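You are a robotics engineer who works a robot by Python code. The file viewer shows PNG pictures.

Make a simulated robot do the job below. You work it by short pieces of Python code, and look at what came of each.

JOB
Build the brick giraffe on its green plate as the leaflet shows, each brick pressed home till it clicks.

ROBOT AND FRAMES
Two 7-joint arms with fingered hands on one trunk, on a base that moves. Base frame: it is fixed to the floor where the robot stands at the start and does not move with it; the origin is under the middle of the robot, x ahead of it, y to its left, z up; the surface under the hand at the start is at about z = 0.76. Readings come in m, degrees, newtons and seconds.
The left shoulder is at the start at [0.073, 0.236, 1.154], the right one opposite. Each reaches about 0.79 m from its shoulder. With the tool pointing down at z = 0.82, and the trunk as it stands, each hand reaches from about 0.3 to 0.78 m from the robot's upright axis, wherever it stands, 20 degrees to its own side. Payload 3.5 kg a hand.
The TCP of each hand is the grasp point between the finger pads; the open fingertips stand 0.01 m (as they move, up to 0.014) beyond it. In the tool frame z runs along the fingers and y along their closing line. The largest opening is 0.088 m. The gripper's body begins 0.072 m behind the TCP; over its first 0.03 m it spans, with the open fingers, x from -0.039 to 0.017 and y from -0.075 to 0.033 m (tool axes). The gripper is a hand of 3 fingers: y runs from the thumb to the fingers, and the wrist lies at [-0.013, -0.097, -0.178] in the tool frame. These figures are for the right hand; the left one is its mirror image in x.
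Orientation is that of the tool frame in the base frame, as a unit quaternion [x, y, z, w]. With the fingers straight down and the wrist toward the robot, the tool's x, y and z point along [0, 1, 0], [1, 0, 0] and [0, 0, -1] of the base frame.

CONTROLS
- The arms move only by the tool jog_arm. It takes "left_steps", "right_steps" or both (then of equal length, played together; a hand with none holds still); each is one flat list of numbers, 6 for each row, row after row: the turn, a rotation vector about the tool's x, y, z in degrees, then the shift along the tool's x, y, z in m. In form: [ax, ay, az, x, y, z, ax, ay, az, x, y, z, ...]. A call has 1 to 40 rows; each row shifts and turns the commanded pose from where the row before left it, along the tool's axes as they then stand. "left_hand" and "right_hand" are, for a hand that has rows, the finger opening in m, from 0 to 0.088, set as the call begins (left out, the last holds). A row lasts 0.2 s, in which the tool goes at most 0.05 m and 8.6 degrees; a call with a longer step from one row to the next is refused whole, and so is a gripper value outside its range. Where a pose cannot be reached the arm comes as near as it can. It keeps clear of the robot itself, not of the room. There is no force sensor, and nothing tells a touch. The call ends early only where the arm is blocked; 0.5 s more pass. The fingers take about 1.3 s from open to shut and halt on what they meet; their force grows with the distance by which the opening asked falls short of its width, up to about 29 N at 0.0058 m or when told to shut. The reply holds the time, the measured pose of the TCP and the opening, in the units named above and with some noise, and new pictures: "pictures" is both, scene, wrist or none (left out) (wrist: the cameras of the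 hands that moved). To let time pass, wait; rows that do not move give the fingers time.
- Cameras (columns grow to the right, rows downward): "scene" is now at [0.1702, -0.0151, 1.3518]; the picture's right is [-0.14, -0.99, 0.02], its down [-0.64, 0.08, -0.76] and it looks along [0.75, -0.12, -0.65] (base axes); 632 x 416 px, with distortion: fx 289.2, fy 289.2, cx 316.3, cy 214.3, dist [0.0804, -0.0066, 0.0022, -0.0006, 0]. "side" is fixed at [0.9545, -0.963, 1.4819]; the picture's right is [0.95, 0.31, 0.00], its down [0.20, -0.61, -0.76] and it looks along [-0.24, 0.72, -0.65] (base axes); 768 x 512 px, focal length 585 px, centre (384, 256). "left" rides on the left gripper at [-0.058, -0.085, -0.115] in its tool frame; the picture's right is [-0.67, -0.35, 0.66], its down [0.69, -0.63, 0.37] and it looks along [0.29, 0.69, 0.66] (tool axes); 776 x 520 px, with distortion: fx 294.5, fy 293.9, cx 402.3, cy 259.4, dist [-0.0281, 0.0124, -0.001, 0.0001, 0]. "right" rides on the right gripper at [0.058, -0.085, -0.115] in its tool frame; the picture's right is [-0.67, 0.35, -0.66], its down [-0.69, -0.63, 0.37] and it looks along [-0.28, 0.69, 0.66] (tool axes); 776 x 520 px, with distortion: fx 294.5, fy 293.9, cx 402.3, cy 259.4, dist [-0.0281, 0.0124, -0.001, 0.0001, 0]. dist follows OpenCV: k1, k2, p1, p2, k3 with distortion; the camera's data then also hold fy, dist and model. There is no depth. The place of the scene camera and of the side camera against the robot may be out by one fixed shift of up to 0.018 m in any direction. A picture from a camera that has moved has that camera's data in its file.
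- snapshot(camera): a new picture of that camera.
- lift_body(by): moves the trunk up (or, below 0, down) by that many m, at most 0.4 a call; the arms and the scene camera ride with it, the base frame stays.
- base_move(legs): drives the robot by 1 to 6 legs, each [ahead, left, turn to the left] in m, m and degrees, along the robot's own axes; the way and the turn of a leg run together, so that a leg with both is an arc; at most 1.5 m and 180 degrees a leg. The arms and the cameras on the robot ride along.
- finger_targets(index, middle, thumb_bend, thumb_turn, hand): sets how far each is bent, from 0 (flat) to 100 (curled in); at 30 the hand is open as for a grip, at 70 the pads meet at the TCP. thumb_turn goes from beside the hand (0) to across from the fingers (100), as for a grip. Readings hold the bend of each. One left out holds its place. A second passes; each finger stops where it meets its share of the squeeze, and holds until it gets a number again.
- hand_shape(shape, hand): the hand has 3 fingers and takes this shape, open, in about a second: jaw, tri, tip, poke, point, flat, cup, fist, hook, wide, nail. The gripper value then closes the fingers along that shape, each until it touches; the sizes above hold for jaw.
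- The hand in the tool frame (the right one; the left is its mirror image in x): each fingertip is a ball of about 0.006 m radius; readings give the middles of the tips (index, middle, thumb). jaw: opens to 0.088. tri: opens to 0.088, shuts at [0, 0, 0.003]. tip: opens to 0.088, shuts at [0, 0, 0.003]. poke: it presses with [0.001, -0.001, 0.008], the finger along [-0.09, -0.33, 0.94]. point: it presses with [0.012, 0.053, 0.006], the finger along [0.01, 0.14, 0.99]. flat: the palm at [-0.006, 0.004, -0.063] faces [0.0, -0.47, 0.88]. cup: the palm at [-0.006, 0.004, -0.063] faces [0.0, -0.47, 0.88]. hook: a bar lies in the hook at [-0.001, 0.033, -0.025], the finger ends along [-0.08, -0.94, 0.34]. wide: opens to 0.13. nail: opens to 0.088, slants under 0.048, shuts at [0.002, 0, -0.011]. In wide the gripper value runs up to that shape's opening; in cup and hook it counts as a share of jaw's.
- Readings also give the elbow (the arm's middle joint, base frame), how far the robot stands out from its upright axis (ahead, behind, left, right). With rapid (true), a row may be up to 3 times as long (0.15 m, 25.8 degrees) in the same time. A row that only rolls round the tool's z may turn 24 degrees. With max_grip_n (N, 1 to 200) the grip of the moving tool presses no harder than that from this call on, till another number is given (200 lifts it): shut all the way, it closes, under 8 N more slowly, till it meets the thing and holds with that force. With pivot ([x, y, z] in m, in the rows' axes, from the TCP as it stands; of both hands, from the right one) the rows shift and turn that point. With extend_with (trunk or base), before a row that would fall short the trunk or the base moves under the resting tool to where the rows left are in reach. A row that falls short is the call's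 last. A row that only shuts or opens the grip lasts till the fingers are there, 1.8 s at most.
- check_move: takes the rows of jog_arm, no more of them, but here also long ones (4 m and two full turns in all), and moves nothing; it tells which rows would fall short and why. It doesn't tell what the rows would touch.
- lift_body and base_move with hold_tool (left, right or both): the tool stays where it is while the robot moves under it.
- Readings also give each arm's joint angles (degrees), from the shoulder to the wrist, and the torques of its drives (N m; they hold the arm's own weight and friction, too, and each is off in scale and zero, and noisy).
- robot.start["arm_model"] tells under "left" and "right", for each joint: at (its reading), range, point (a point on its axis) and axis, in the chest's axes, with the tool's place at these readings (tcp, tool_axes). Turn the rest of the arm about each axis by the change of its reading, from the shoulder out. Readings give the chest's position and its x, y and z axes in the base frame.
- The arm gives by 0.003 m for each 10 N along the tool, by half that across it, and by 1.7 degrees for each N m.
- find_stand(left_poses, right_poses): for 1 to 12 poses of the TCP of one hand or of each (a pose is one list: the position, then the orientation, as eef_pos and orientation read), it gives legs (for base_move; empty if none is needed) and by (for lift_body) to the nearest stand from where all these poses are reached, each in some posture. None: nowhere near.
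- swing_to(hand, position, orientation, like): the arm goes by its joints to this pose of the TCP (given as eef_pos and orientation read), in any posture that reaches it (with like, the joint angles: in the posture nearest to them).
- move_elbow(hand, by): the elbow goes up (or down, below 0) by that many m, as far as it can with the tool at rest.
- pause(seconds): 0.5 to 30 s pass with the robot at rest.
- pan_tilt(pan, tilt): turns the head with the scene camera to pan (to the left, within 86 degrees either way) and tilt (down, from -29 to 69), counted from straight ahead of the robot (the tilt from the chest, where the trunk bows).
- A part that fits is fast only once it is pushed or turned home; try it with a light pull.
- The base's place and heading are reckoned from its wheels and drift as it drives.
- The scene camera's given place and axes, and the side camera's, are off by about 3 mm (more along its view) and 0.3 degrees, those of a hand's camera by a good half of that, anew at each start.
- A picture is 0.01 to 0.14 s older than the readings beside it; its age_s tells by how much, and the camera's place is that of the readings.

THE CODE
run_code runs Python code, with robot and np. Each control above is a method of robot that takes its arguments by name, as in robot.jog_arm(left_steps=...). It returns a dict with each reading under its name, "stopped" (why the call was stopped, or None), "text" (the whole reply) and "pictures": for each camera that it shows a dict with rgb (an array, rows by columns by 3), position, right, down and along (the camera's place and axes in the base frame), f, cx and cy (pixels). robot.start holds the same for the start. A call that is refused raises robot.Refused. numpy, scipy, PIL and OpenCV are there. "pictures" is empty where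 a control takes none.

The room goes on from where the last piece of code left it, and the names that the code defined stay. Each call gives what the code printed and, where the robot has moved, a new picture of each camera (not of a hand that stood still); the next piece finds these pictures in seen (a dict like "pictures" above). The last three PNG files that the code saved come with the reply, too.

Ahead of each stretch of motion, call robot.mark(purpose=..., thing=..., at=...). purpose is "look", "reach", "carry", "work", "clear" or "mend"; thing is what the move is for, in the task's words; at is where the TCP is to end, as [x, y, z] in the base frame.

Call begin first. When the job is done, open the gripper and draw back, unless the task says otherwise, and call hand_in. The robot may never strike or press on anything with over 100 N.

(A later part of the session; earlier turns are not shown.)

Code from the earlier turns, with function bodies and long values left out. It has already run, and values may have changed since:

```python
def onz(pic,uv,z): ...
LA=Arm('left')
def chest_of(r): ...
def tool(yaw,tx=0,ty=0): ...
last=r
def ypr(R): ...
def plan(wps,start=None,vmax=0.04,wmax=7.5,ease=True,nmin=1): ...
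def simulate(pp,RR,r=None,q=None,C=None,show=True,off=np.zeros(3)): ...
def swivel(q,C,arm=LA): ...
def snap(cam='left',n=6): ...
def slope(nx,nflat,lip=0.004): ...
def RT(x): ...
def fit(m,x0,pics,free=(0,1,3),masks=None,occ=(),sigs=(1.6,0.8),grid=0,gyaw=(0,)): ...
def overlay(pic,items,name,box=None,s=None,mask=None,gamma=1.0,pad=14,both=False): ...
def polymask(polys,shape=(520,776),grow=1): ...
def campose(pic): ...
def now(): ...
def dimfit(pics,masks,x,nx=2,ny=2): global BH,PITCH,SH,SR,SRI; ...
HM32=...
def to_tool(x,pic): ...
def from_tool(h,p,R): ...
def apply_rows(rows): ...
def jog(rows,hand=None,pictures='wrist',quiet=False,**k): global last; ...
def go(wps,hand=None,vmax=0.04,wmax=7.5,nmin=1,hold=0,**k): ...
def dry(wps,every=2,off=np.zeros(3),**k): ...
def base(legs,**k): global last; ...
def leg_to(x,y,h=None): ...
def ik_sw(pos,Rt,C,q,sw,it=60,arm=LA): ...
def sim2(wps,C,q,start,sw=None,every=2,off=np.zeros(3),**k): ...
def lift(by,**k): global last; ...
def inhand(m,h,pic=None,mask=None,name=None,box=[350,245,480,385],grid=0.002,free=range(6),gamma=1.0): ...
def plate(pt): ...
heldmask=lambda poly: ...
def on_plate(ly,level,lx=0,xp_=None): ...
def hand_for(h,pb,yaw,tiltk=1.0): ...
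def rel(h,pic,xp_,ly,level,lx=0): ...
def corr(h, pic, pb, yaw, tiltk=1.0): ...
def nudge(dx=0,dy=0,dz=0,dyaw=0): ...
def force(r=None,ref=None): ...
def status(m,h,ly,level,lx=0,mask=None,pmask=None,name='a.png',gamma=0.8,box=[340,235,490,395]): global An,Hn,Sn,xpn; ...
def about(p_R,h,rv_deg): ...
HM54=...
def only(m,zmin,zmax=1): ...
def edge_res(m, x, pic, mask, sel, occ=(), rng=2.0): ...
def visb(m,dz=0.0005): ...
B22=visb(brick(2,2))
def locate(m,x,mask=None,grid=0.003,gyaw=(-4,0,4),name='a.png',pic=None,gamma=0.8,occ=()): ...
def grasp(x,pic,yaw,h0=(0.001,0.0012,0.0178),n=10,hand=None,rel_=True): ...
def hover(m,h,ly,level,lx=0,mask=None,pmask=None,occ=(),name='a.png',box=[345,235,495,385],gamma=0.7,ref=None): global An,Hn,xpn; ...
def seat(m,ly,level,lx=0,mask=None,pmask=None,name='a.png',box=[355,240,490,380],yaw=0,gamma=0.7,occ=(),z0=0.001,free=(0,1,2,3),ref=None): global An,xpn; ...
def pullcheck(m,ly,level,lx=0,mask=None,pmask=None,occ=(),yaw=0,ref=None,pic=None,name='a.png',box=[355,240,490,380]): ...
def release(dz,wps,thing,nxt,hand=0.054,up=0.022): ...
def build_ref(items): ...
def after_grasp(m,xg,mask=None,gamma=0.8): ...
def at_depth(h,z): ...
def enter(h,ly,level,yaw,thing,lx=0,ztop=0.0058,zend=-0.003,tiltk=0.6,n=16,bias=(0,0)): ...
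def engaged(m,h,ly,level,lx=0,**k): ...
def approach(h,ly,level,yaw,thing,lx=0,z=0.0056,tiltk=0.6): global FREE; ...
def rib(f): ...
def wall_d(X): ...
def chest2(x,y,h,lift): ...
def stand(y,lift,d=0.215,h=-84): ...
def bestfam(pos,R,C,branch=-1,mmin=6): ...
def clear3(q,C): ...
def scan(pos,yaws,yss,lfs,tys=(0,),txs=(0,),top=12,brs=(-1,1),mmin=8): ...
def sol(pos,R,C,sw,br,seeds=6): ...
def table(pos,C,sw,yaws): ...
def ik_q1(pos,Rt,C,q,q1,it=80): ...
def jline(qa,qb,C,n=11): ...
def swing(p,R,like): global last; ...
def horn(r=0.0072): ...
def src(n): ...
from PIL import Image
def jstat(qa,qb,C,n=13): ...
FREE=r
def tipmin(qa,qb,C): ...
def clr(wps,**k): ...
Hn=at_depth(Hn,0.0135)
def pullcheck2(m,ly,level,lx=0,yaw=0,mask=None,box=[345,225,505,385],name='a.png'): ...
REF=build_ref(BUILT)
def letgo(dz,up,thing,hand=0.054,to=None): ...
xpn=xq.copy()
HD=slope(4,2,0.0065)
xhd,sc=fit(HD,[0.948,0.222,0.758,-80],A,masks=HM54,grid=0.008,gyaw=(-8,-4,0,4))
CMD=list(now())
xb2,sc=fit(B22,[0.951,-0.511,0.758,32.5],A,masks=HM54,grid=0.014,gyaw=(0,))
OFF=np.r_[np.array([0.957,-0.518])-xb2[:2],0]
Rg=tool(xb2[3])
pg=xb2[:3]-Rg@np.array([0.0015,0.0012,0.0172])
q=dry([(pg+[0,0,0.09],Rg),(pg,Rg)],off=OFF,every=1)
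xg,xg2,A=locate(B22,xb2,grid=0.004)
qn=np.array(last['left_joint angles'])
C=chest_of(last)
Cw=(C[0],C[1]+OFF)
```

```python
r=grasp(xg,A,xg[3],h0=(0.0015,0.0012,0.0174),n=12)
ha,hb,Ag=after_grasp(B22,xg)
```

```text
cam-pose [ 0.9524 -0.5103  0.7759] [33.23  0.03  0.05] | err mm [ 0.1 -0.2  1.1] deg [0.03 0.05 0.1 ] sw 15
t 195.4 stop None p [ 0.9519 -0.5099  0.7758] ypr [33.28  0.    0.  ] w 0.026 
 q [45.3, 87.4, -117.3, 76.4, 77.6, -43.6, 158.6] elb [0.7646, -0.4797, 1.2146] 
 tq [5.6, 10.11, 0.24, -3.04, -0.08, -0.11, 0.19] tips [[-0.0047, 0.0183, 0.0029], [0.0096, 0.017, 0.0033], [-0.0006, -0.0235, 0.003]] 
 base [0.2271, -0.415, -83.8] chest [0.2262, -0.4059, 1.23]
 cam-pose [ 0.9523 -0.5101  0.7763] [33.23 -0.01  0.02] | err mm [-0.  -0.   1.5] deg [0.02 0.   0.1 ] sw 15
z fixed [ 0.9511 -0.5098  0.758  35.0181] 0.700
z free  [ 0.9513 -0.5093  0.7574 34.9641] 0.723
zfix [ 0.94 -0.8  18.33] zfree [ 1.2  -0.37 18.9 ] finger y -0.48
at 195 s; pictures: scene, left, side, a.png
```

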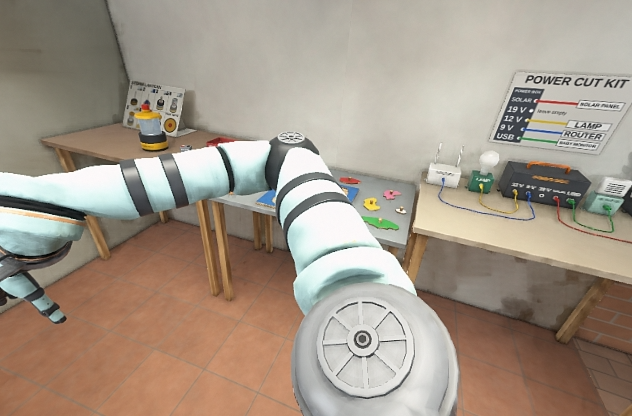

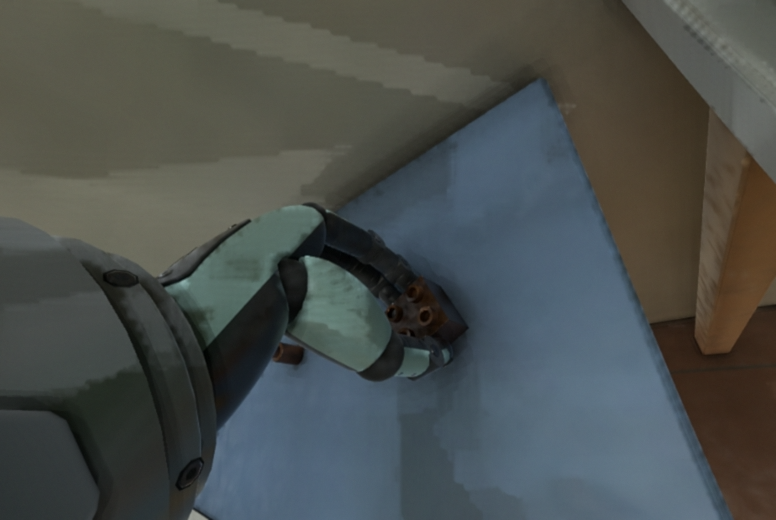

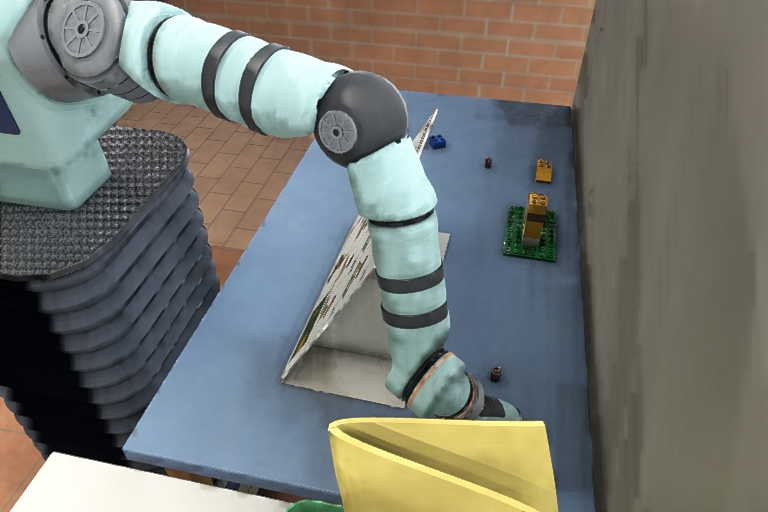

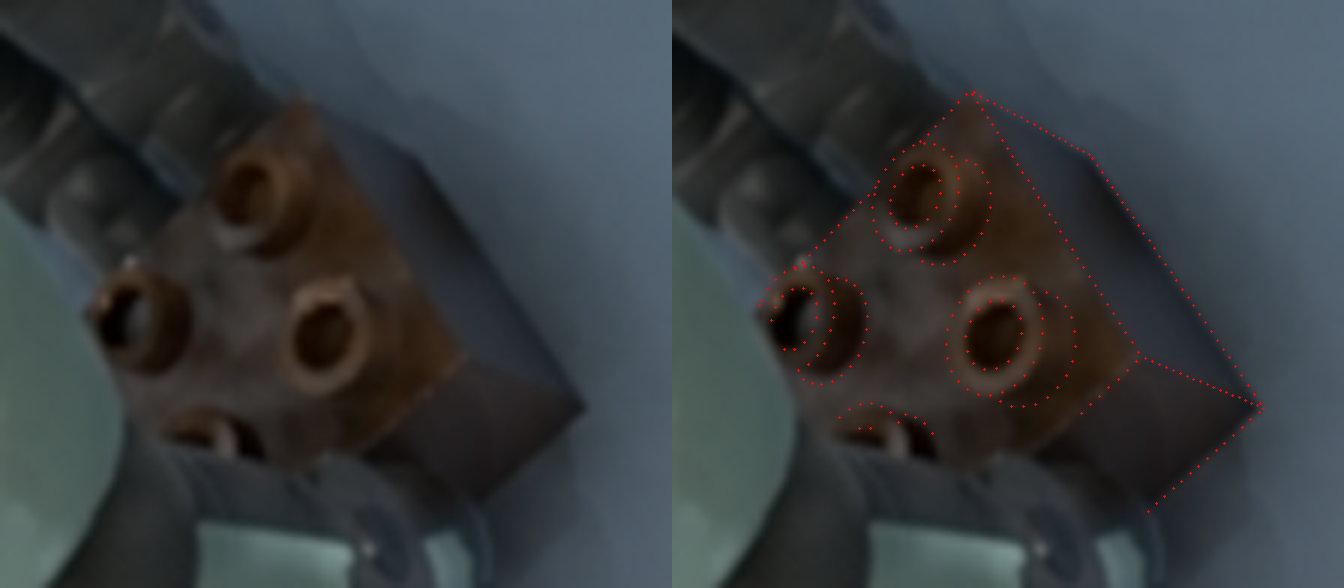

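```python
C=chest_of(last);Cw=(C[0],C[1]+OFF)
pU=np.array([0.962,-0.53,0.94]);RU=tool(20)
rows,pp,RR=plan([(CMD[0]+[0,0,0.04],CMD[1]),(pU,RU)],start=tuple(CMD))
qs=simulate(pp,RR,off=OFF);qh=qs[-1]
CPw=chest2(0.170,0.197,-84,0.083);dP=CPw[1]-Cw[1];print(dP)
print('drive',np.round(np.min([clear3(qh,(Cw[0],Cw[1]+dP*t)) for t in np.linspace(0,1,14)],0),3))
p0,R0,_,_=LA.fk(qh,CPw);print(p0,ypr(R0))
pt=np.array([0.953,-0.038,0.889])
rows,pp,RR=plan([(pt+[-0.004,0.008,0.014],tool(4)),(pt,tool(4))],start=(p0,R0))
qs2=simulate(pp,RR,q=qh,C=CPw);print(swivel(qs2[-1],CPw))
```

```text
[ 0.952 -0.51   0.775] [  45.   87. -117.   75.   78.  -44.  158.] e0.0000 elb [ 0.77 -0.48  1.21] clr [0.03  0.084]
[ 0.952 -0.51   0.794] [  47.   90. -117.   79.   78.  -46.  157.] e0.0000 elb [ 0.77 -0.47  1.23] clr [0.035 0.084]
[ 0.952 -0.51   0.828] [  51.   97. -117.   85.   77.  -49.  156.] e0.0000 elb [ 0.77 -0.46  1.26] clr [0.046 0.083]
[ 0.954 -0.513  0.862] [  54.  103. -116.   90.   75.  -51.  152.] e0.0000 elb [ 0.77 -0.43  1.29] clr [0.059 0.081]
[ 0.957 -0.519  0.895] [  58.  109. -114.   94.   76.  -54.  146.] e0.0000 elb [ 0.76 -0.41  1.31] clr [0.072 0.078]
[ 0.96  -0.527  0.929] [  60.  114. -112.   97.   77.  -56.  139.] e0.0000 elb [ 0.76 -0.4   1.32] clr [0.091 0.074]
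[ 0.962 -0.53   0.94 ] [  61.  116. -111.   97.   78.  -57.  136.] e0.0000 elb [ 0.75 -0.39  1.33] clr [0.1   0.073]
[-0.0618  0.6259  0.0013]
drive [0.067 0.068 0.067]
[0.9045 0.084  0.9422] [19.8877 -0.0229 -0.1002]
[0.904 0.084 0.942] [  61.  116. -111.   97.   78.  -57.  136.] e0.0000 elb [0.7  0.23 1.33] clr [0.087 0.067]
[0.911 0.064 0.941] [  62.  113. -110.   94.   79.  -57.  134.] e0.0000 elb [0.7  0.21 1.32] clr [0.081 0.062]
[0.924 0.029 0.935] [  63.  108. -109.   87.   81.  -55.  128.] e0.0000 elb [0.7  0.19 1.31] clr [0.077 0.052]
[ 0.937 -0.004  0.922] [  62.  102. -109.   79.   82.  -50.  121.] e0.0000 elb [0.71 0.16 1.29] clr [0.079 0.043]
[ 0.95  -0.032  0.901] [  60.   95. -110.   70.   84.  -44.  113.] e0.0000 elb [0.71 0.14 1.27] clr [0.07  0.033]
[ 0.953 -0.038  0.889] [  59.   92. -110.   67.   85.  -43.  112.] e0.0000 elb [0.71 0.13 1.26] clr [0.066 0.031]
34.56183920439577
at 195 s; pictures: none, as the robot has not moved
```

```python
robot.mark(purpose="carry",thing="brown 2x2 brick (far one)",at=[0.953,-0.038,0.889])
r=go([(CMD[0]+[0,0,0.04],CMD[1]),(pU,RU)],vmax=0.04)
qh=np.array(last['left_joint angles']);C=chest_of(last);Cw=(C[0],C[1]+OFF)
cd=np.min([clear3(qh,(Cw[0],Cw[1]+dP*t)) for t in np.linspace(0,1,14)],0);print(cd)
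A=snap(n=6);H=inhand(B22,hb,A,mask=HM32)
assert cd.min()>0.045 and last['left_grip_width']>0.02
r=base([leg_to(0.166,0.203,-84)])
CMD=list(now());print(CMD[0],ypr(CMD[1]))
A=snap(n=8)
xq,sc=fit(REF,xpn,A,masks=HM32,grid=0.012,gyaw=(0,));print(xq,sc,xpn)
overlay(A,[(REF,xq)],'a.png',both=True,gamma=0.7,mask=HM32)
```

```text
t 197.1 stop None p [ 0.9608 -0.5294  0.9417] ypr [20.11  0.    0.  ] w 0.024 
 q [57.5, 116.2, -107.2, 98.1, 78.0, -57.2, 136.7] elb [0.7517, -0.3927, 1.3311] 
 tq [3.61, 8.28, 2.28, -2.78, -0.19, -0.01, 0.22] tips [[-0.0054, 0.0177, 0.003], [0.0096, 0.017, 0.0033], [0.0004, -0.0215, 0.0027]] 
 base [0.2271, -0.415, -83.8] chest [0.2263, -0.4057, 1.23]
 cam-pose [ 0.9626 -0.5296  0.9429] [19.97 -0.21  0.19] | err mm [0.6 0.4 2.9] deg [ 0.25 -0.13 -0.03] sw 38
[0.0674 0.0674 0.0691]
inhand [ 1.16  0.7  19.27] rot [88.46  0.09 -0.66] score 0.771
t 201.1 stop None p [0.899  0.0812 0.9409] ypr [19.95  0.    0.  ] w 0.024 
 q [57.4, 116.2, -107.3, 98.0, 77.9, -57.0, 136.8] elb [0.6917, 0.2204, 1.331] 
 tq [4.21, 7.35, 2.53, -2.96, -0.09, -0.13, 0.12] tips [[-0.0054, 0.0177, 0.003], [0.0096, 0.017, 0.0033], [0.0004, -0.0215, 0.0027]] 
 base [0.1654, 0.1926, -84.1] chest [0.1641, 0.206, 1.2309]
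[0.8991 0.0823 0.9416] [19.9612 -0.1911  0.1174]
[ 0.9423 -0.0053  0.758   4.411   0.      0.    ] 0.7829010296920805 [ 0.9485 -0.0057  0.758   4.7183  0.      0.    ]
at 201 s; pictures: scene, right, left, side, a.png
```

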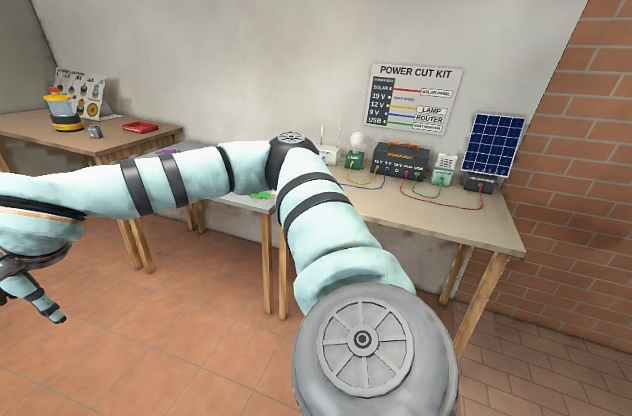

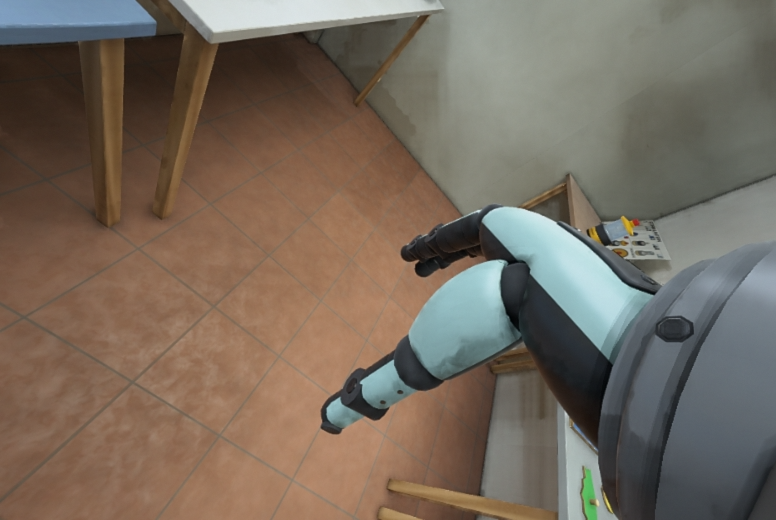

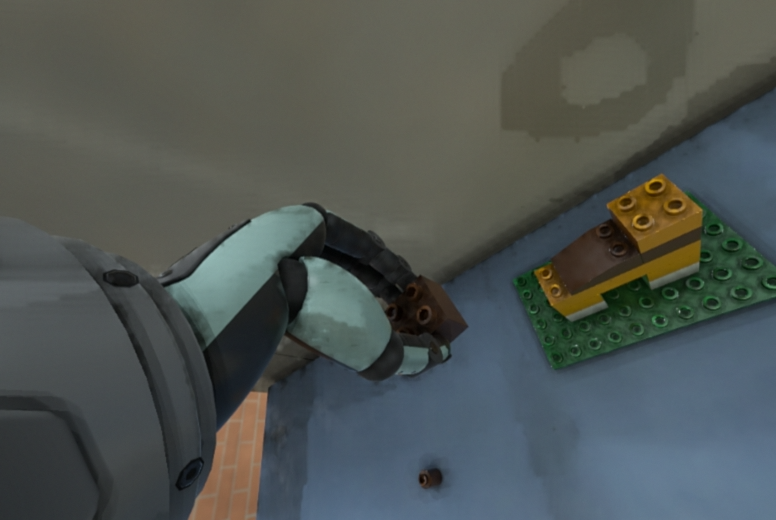

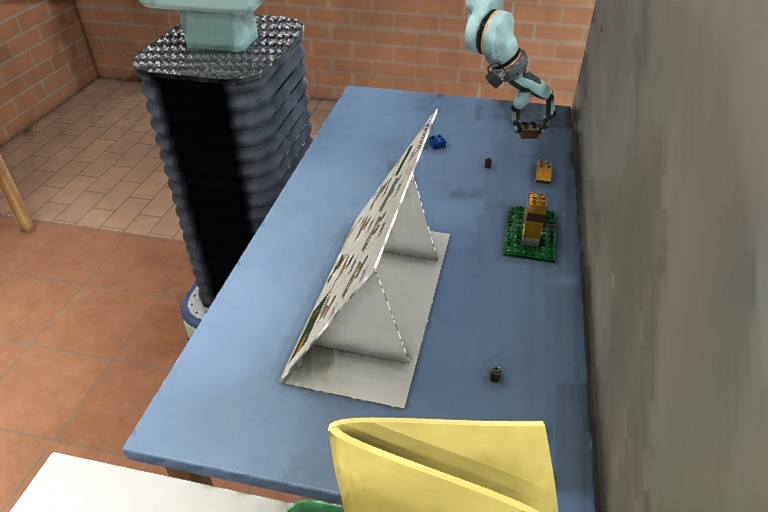

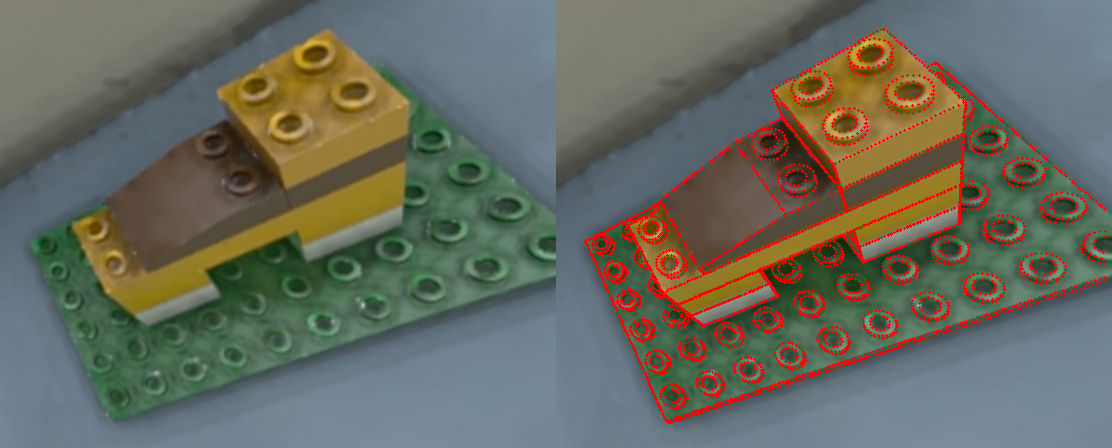

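```python
OFF=np.array([0.003+0.006,0,0]);xpn=xq.copy();xp=xq.copy()
t=np.array(last['left_fingertips']);print('finger y',((t[0,1]+t[1,1])/2+t[2,1])/2*1e3+2.45)
H=at_depth(H,0.0187);print(H[0])
pb=on_plate(-0.032,5,0,xpn);ph,Rh=hand_for(H,pb+[0,0,0.011],xpn[3],0.5);print(pb,ph,ypr(Rh))
wps=[(ph+[-0.004,0.008,0.014],Rh),(ph,Rh)]
c,pp=clr(wps)
assert c.min()>0.02
robot.mark(purpose="carry",thing="brown 2x2 brick (far one)",at=list(map(float,ph)))
r=go(wps,vmax=0.035)
h6=hover(B22,H,-0.032,5,ref=REF,box=[345,225,505,385])
```

```text
finger y 0.37500000000000133
[0.0009 0.0003 0.0187]
[ 0.9448 -0.0372  0.86  ] [ 0.9445 -0.0382  0.8897] [2.8723 0.0539 0.3281]
clear [0.067 0.078 0.03 ] margin 31 end q [  56.   93. -106.   69.   82.  -44.  113.] 5
t 202.8 stop None p [ 0.944  -0.0405  0.8885] ypr [2.92 0.32 0.33] w 0.0238 
 q [54.4, 94.1, -103.2, 69.5, 82.3, -44.1, 112.4] elb [0.7031, 0.1299, 1.2554] 
 tq [7.19, 10.18, 1.81, -3.14, -0.19, 0.04, 0.22] tips [[-0.0055, 0.0169, 0.0042], [0.0102, 0.0175, 0.0041], [-0.0007, -0.0225, 0.0024]] 
 base [0.1655, 0.1925, -84.1] chest [0.164, 0.2045, 1.2307]
 cam-pose [ 0.9448 -0.0406  0.8893] [3.02 0.18 0.19] | err mm [ 0.3 -2.4 -0.4] deg [-0.14  0.12  0.15] sw 37
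plate [ 0.9424 -0.0078  0.7581  4.6872] 0.781
inhand [ 1.1   0.41 19.37] rot [86.1  -0.93  0.55] score 0.717
offset mm (plate axes) [0.14 0.19 9.87] yaw/tilt [2.23 1.1  0.75]
depth from grasp: inhand [ 0.8  -0.02 18.7 ] offset mm (plate axes) [-0.3  -0.1  10.54] yaw/tilt [2.23 1.1  0.75]
finger mid + 2.45: -0.2
at 203 s; pictures: scene, left, side, a.png
```

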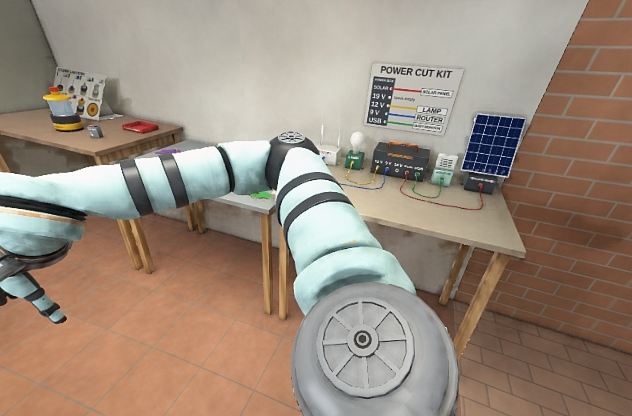

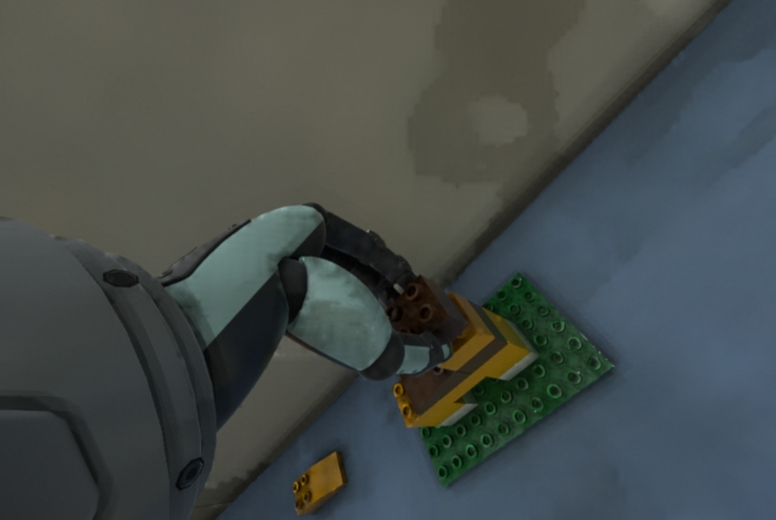

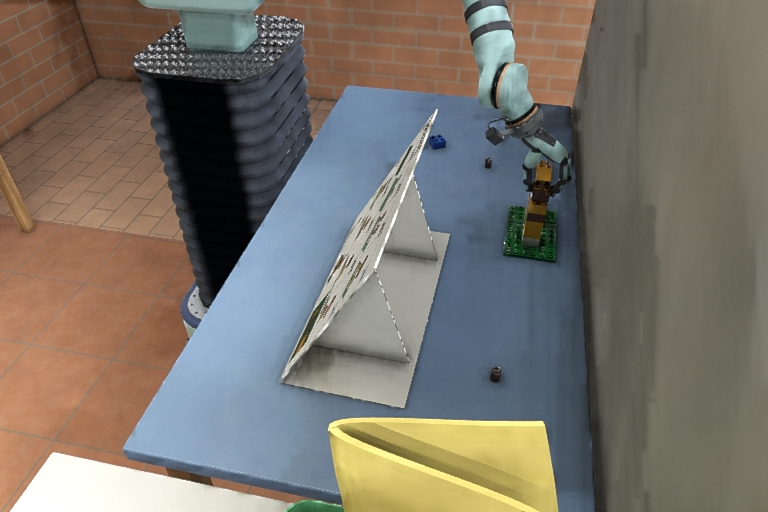

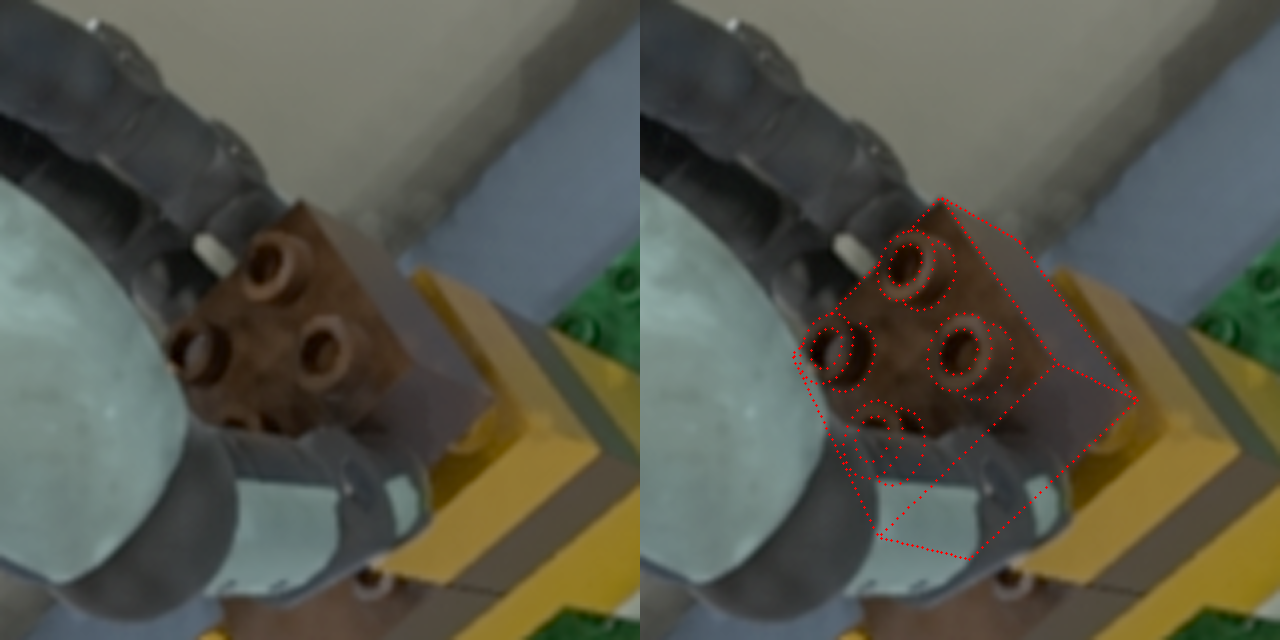

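```python
xp=xpn.copy();Hn=at_depth(Hn,0.0189)
approach(Hn,-0.032,5,0,"brown 2x2 brick (far one)")
h6=hover(B22,Hn,-0.032,5,ref=REF,box=[345,225,505,385])
```

```text
corr mm [-0.1248  0.1807 -4.731 ] [ 0.646  -0.7084 -0.1513]
t 203.6 stop None p [ 0.9442 -0.0397  0.884 ] ypr [ 1.14 -0.24 -0.25] w 0.0244 
 q [53.5, 94.1, -103.4, 70.2, 78.8, -41.7, 113.5] elb [0.7055, 0.1315, 1.2574] 
 tq [7.44, 9.42, 1.95, -3.42, -0.12, -0.04, 0.18] tips [[-0.0054, 0.0174, 0.003], [0.0093, 0.0173, 0.0039], [-0.0007, -0.0225, 0.0024]] 
 base [0.1654, 0.1925, -84.1] chest [0.164, 0.2046, 1.2307]
 cam-pose [ 0.9451 -0.0401  0.8855] [ 1.05 -0.41 -0.28] | err mm [ 0.7 -2.   0.6] deg [-0.14  0.29  0.41] sw 36
plate [ 0.9426 -0.0083  0.7588  4.6768] 0.792
inhand [ 0.79  0.02 18.61] rot [87.42 -0.21  0.42] score 0.718
offset mm (plate axes) [0.11 0.75 6.11] yaw/tilt [-1.05 -0.19  0.12]
depth from grasp: inhand [ 0.92  0.2  18.9 ] offset mm (plate axes) [0.3  0.86 5.82] yaw/tilt [-1.05 -0.19  0.12]
finger mid + 2.45: -0.13
at 204 s; pictures: scene, left, side, a.png
```

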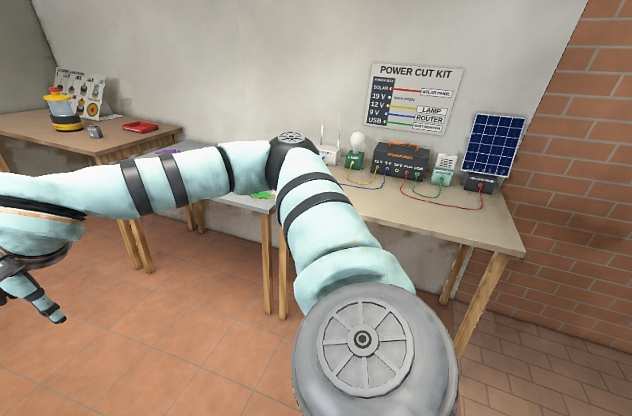

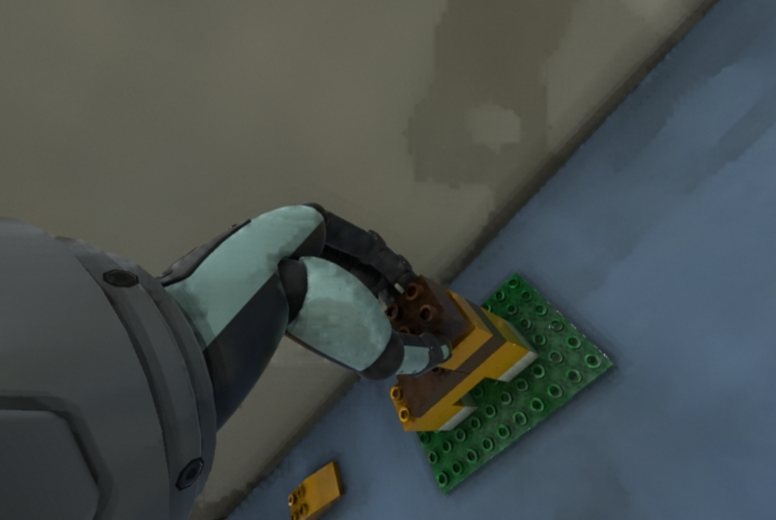

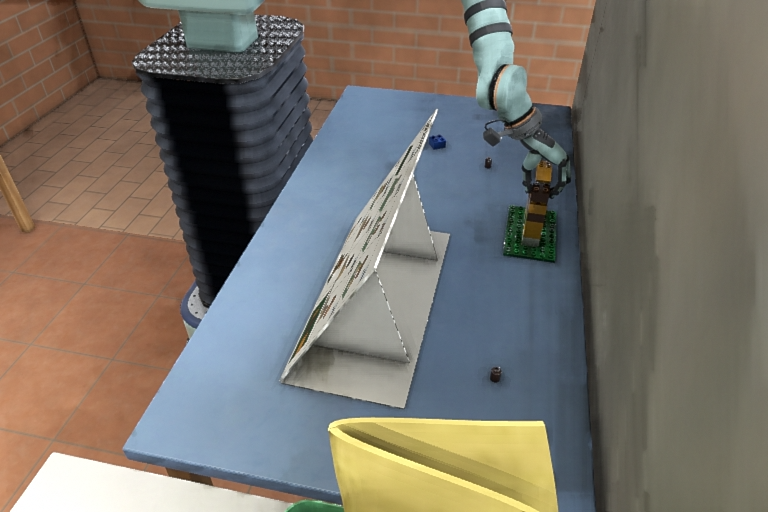

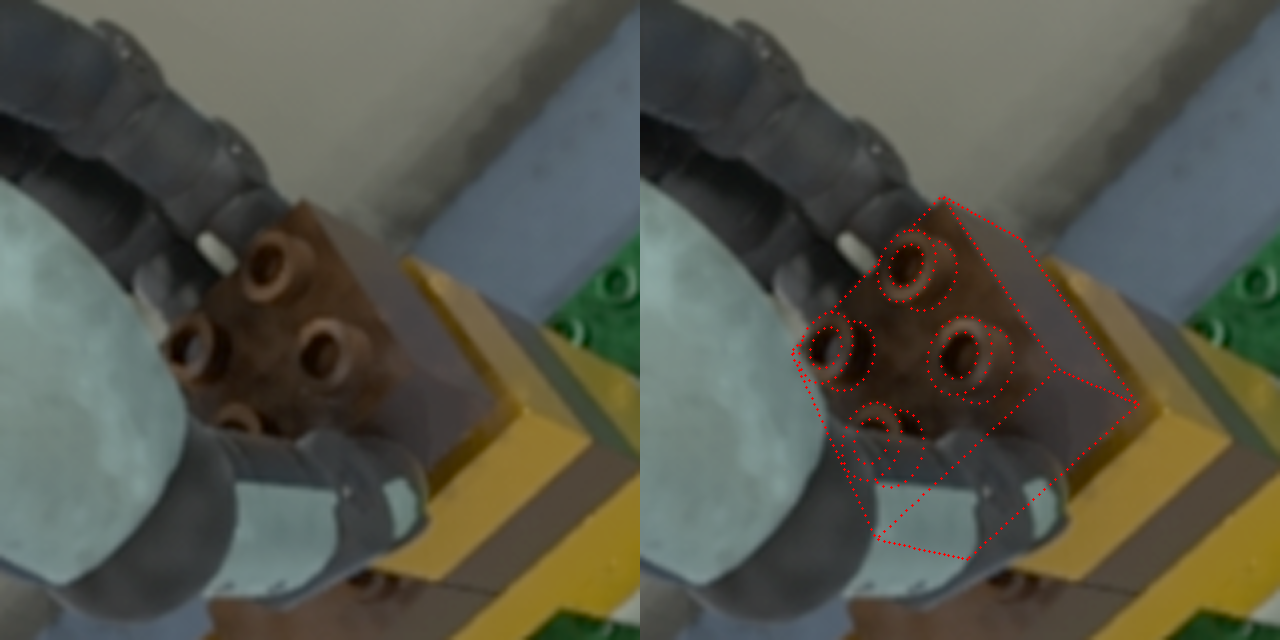

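```python
robot.mark(purpose="work",thing="brown 2x2 brick (far one)",at=list(map(float,CMD[0]-[0,0,0.008])))
r=go([nudge(-0.1,-0.6,-1.0,0.7),nudge(-0.1,-0.6,-8,0.7)],vmax=0.003)
print('force',np.round(force(ref=FREE),1))
h6=engaged(B22,Hn,-0.032,5,ref=REF,box=[345,225,505,385])
```

```text
t 204.7 stop None p [ 0.9441 -0.042   0.8794] ypr [ 1.62 -0.81 -0.01] w 0.0248 
 q [53.1, 92.9, -103.4, 69.1, 78.4, -42.0, 114.7] elb [0.7073, 0.1292, 1.2507] 
 tq [5.34, 6.56, 0.97, -1.82, 0.14, 0.14, 0.09] tips [[-0.0054, 0.0174, 0.003], [0.0092, 0.016, 0.0035], [-0.0007, -0.0225, 0.0024]] 
 base [0.1654, 0.1925, -84.1] chest [0.1642, 0.205, 1.2308]
 cam-pose [ 0.9446 -0.0411  0.8815] [ 1.48 -1.    0.  ] | err mm [ 0.3 -2.4  4.5] deg [ 0.16 -0.29  0.14] sw 36
force [-0.3  0.1  7.5]
plate [ 0.9427 -0.0086  0.7594  4.068 ] 0.803
inhand [ 1.2  -0.19 17.9 ] rot [86.79 -0.71  1.14] score 0.747
offset mm (plate axes) [-0.16  0.64  2.25] yaw/tilt [ 0.63 -0.28  1.09]
depth from grasp: inhand [ 1.65  0.44 18.9 ] offset mm (plate axes) [0.51 1.06 1.26] yaw/tilt [ 0.63 -0.28  1.09]
finger mid + 2.45: -0.45
  if z=4.5: xy [-1.71 -0.32] in hand [ 0.17 -1.66 15.62]
  if z=3.5: xy [-1.02  0.11] in hand [ 0.62 -1.01 16.64]
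  if z=2.5: xy [-0.33  0.53] in hand [ 1.08 -0.36 17.65]
at 205 s; pictures: scene, left, side, a.png
```

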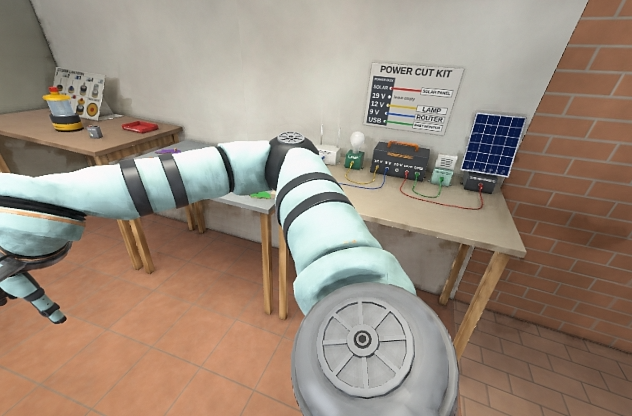

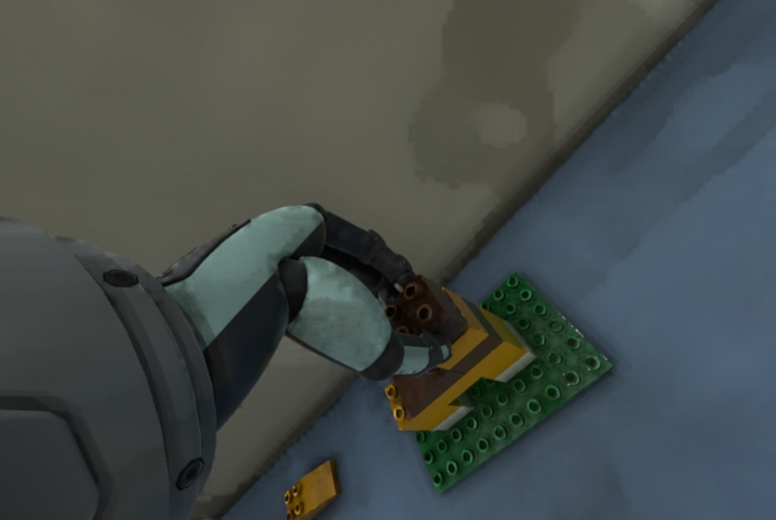

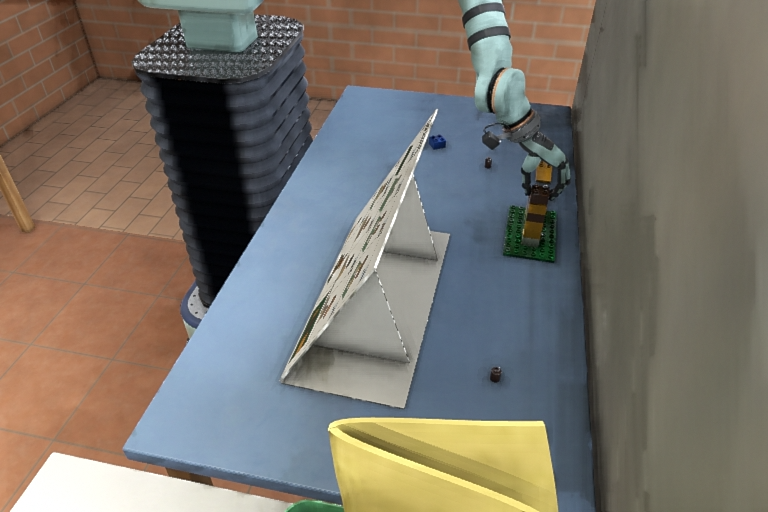

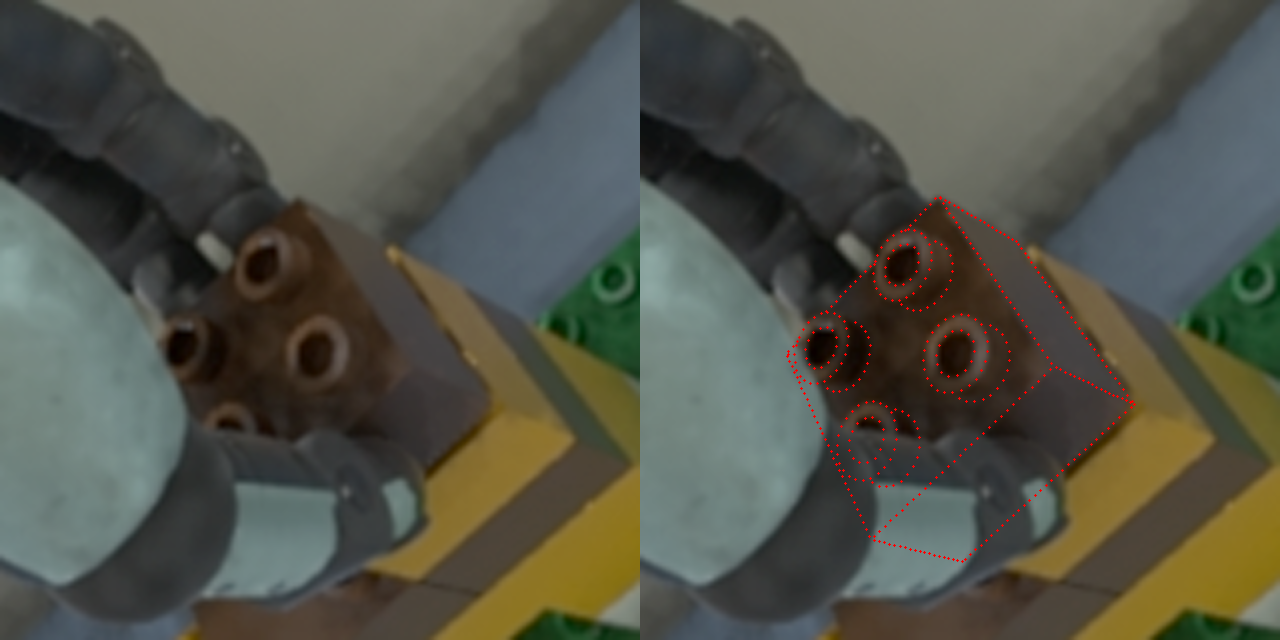

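```python
robot.mark(purpose="work",thing="brown 2x2 brick (far one)",at=list(map(float,CMD[0]-[0,0,0.0125])))
r=go([nudge(0,0,-12.5)],vmax=0.004,hand=0,max_grip_n=22,hold=1)
print('force',np.round(force(ref=FREE),1))
x0=seat(B22,-0.032,5,ref=REF,box=[345,225,505,385])
```

```text
t 206.0 stop None p [ 0.9432 -0.0413  0.8756] ypr [ 1.78 -1.13 -0.18] w 0.0236 
 q [52.2, 91.7, -103.3, 67.8, 78.0, -41.2, 115.2] elb [0.7034, 0.1241, 1.2472] 
 tq [1.74, 0.98, -1.03, 1.34, 1.27, 0.4, -0.14] tips [[-0.0054, 0.0174, 0.003], [0.0084, 0.0166, 0.003], [0.0001, -0.0207, 0.0014]] 
 base [0.1655, 0.1925, -84.1] chest [0.1614, 0.2062, 1.2304]
 cam-pose [ 0.9445 -0.0406  0.8756] [ 1.68 -1.3  -0.19] | err mm [ 0.2 -2.  11.1] deg [-0.02 -0.6   0.33] sw 35
force [ 0.4 -0.1 20.8]
plate [ 0.9431 -0.0081  0.7581  4.1643  0.      0.    ] 0.797
  top z [ 0.    0.   -0.59  0.    0.    0.  ] 0.695
  z+tilt [ 0.    0.   -0.63  0.   -0.42 -0.73] 0.734
  free [ 0.02  0.43 -0.89  0.27 -0.04  0.05] 0.749
  in hand if seated [ 0.69  0.53 15.54]
at 206 s; pictures: scene, left, side, a.png
```

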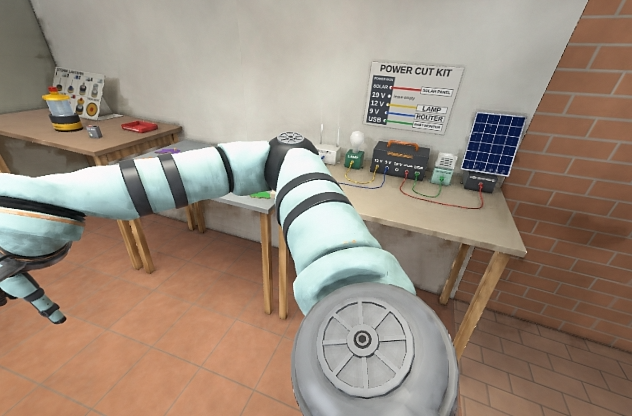

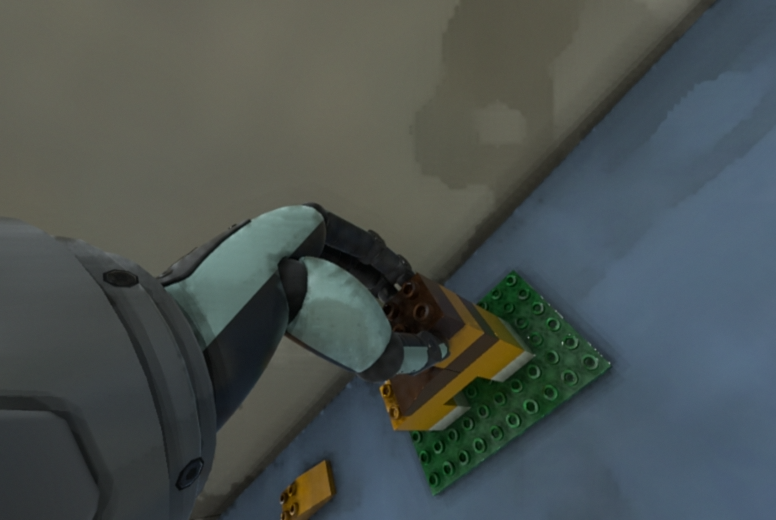

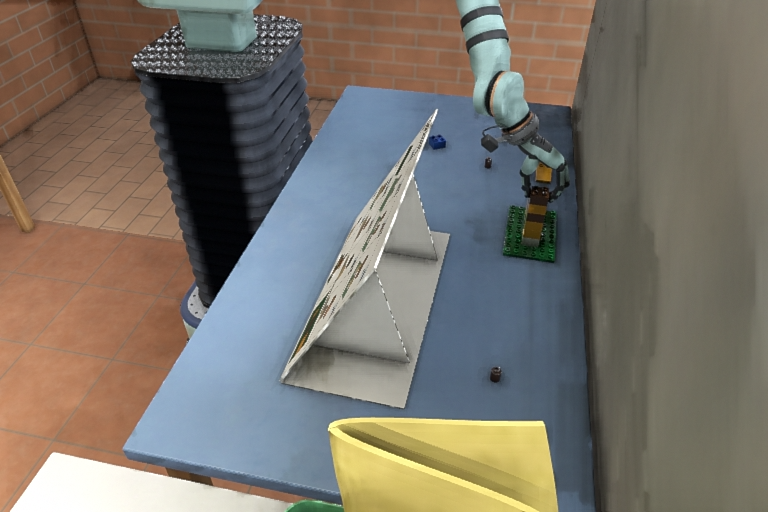

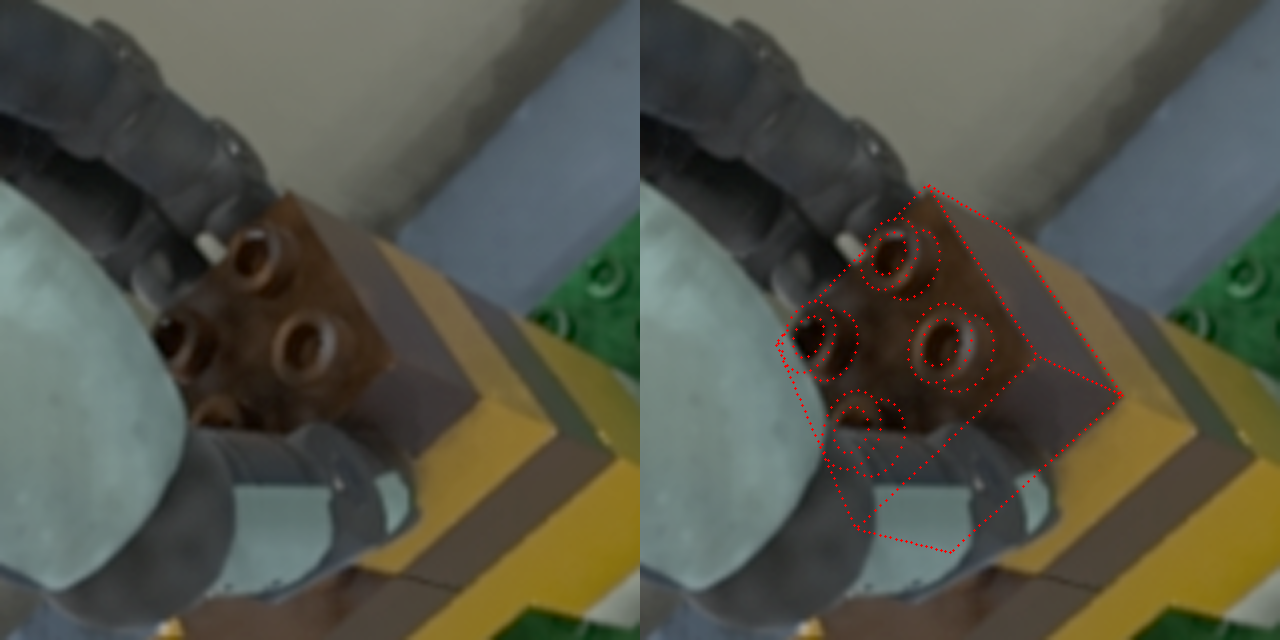

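```python
robot.mark(purpose="work",thing="brown 2x2 brick (far one)",at=list(map(float,CMD[0]+[0,0,0.015])))
r=go([nudge(0,0,15.0)],vmax=0.006,hand=0,max_grip_n=14)
print('force',np.round(force(ref=FREE),1))
xq=pullcheck2(B22,-0.032,5)
xh=xhd+[-0.006,-0.001,0,0,0,0]
Rg=tool(xh[3]+90)
# grip over the studs: the model's middle lies 16 mm toward the low end (tool -x)
pg=xh[:3]-Rg@np.array([-0.0145,0.0012,0.0172]);print(pg)
wps=[(CMD[0]+[0,0,0.032],CMD[1]),(np.array([0.925,0.08,0.895]),tool(4)),(pg+[-0.006,-0.006,0.06],Rg),(pg+[0,0,0.03],Rg),(pg,Rg)]
q=dry(wps,off=OFF)
```

```text
t 207.3 stop None p [ 0.9449 -0.0412  0.8786] ypr [ 1.62 -0.57 -0.09] w 0.0224 
 q [52.7, 93.1, -102.8, 69.4, 78.4, -41.8, 114.6] elb [0.7054, 0.1317, 1.252] 
 tq [7.35, 10.73, 2.13, -3.24, -0.26, -0.05, 0.25] tips [[-0.0054, 0.0174, 0.003], [0.0101, 0.0168, 0.0044], [0.0001, -0.0224, 0.0027]] 
 base [0.1654, 0.1925, -84.1] chest [0.1644, 0.2043, 1.2303]
 cam-pose [ 0.9456 -0.0416  0.8798] [ 1.65 -0.77 -0.22] | err mm [ 1.3 -2.9  0.4] deg [-0.07 -0.06  0.3 ] sw 36
force [ 2.9 -2.1 -4.2]
plate rose mm 2.0 [ 0.9439 -0.0101  0.76    4.0735 -0.0132 -0.622 ] 0.792 brick rose 2.3
  top z [ 0.    0.   -0.71  0.    0.    0.  ] 0.797
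  z+tilt [ 0.    0.   -0.7   0.   -0.34 -0.49] 0.781
[0.9378 0.2338 0.7752]
[ 0.944 -0.039  0.879] [  53.   93. -103.   69.   78.  -42.  115.] e0.0000 elb [0.71 0.13 1.25] clr [0.063 0.031]
[ 0.938 -0.012  0.908] [  54.  101. -103.   78.   77.  -44.  116.] e0.0000 elb [0.71 0.16 1.28] clr [0.08  0.033]
[0.926 0.062 0.898] [  48.  108. -106.   88.   65.  -37.  127.] e0.0000 elb [0.7  0.19 1.3 ] clr [0.091 0.038]
[0.926 0.137 0.882] [  41.  110. -112.   90.   47.  -26.  142.] e0.0000 elb [0.7  0.21 1.31] clr [0.145 0.03 ]
[0.929 0.208 0.855] [ -1. 107. -82.  86.  18. -19. 169.] e0.0101 elb [0.7  0.22 1.29] clr [0.213 0.019]
[0.938 0.234 0.789] [-12.  93. -69.  72.  15. -18. 169.] e0.0000 elb [0.71 0.24 1.22] clr [0.256 0.008]
[0.938 0.234 0.775] [-11.  91. -70.  70.  16. -18. 168.] e0.0000 elb [0.71 0.24 1.21] clr [0.26  0.008]
11 ['every row is in reach', 'left fingertips at the last pose, as now bent (base frame): [[0.954, 0.228, 0.771], [0.953, 0.242, 0.77], [0.915, 0.228, 0.771]]']
at 207 s; pictures: scene, right, left, side, a.png
```

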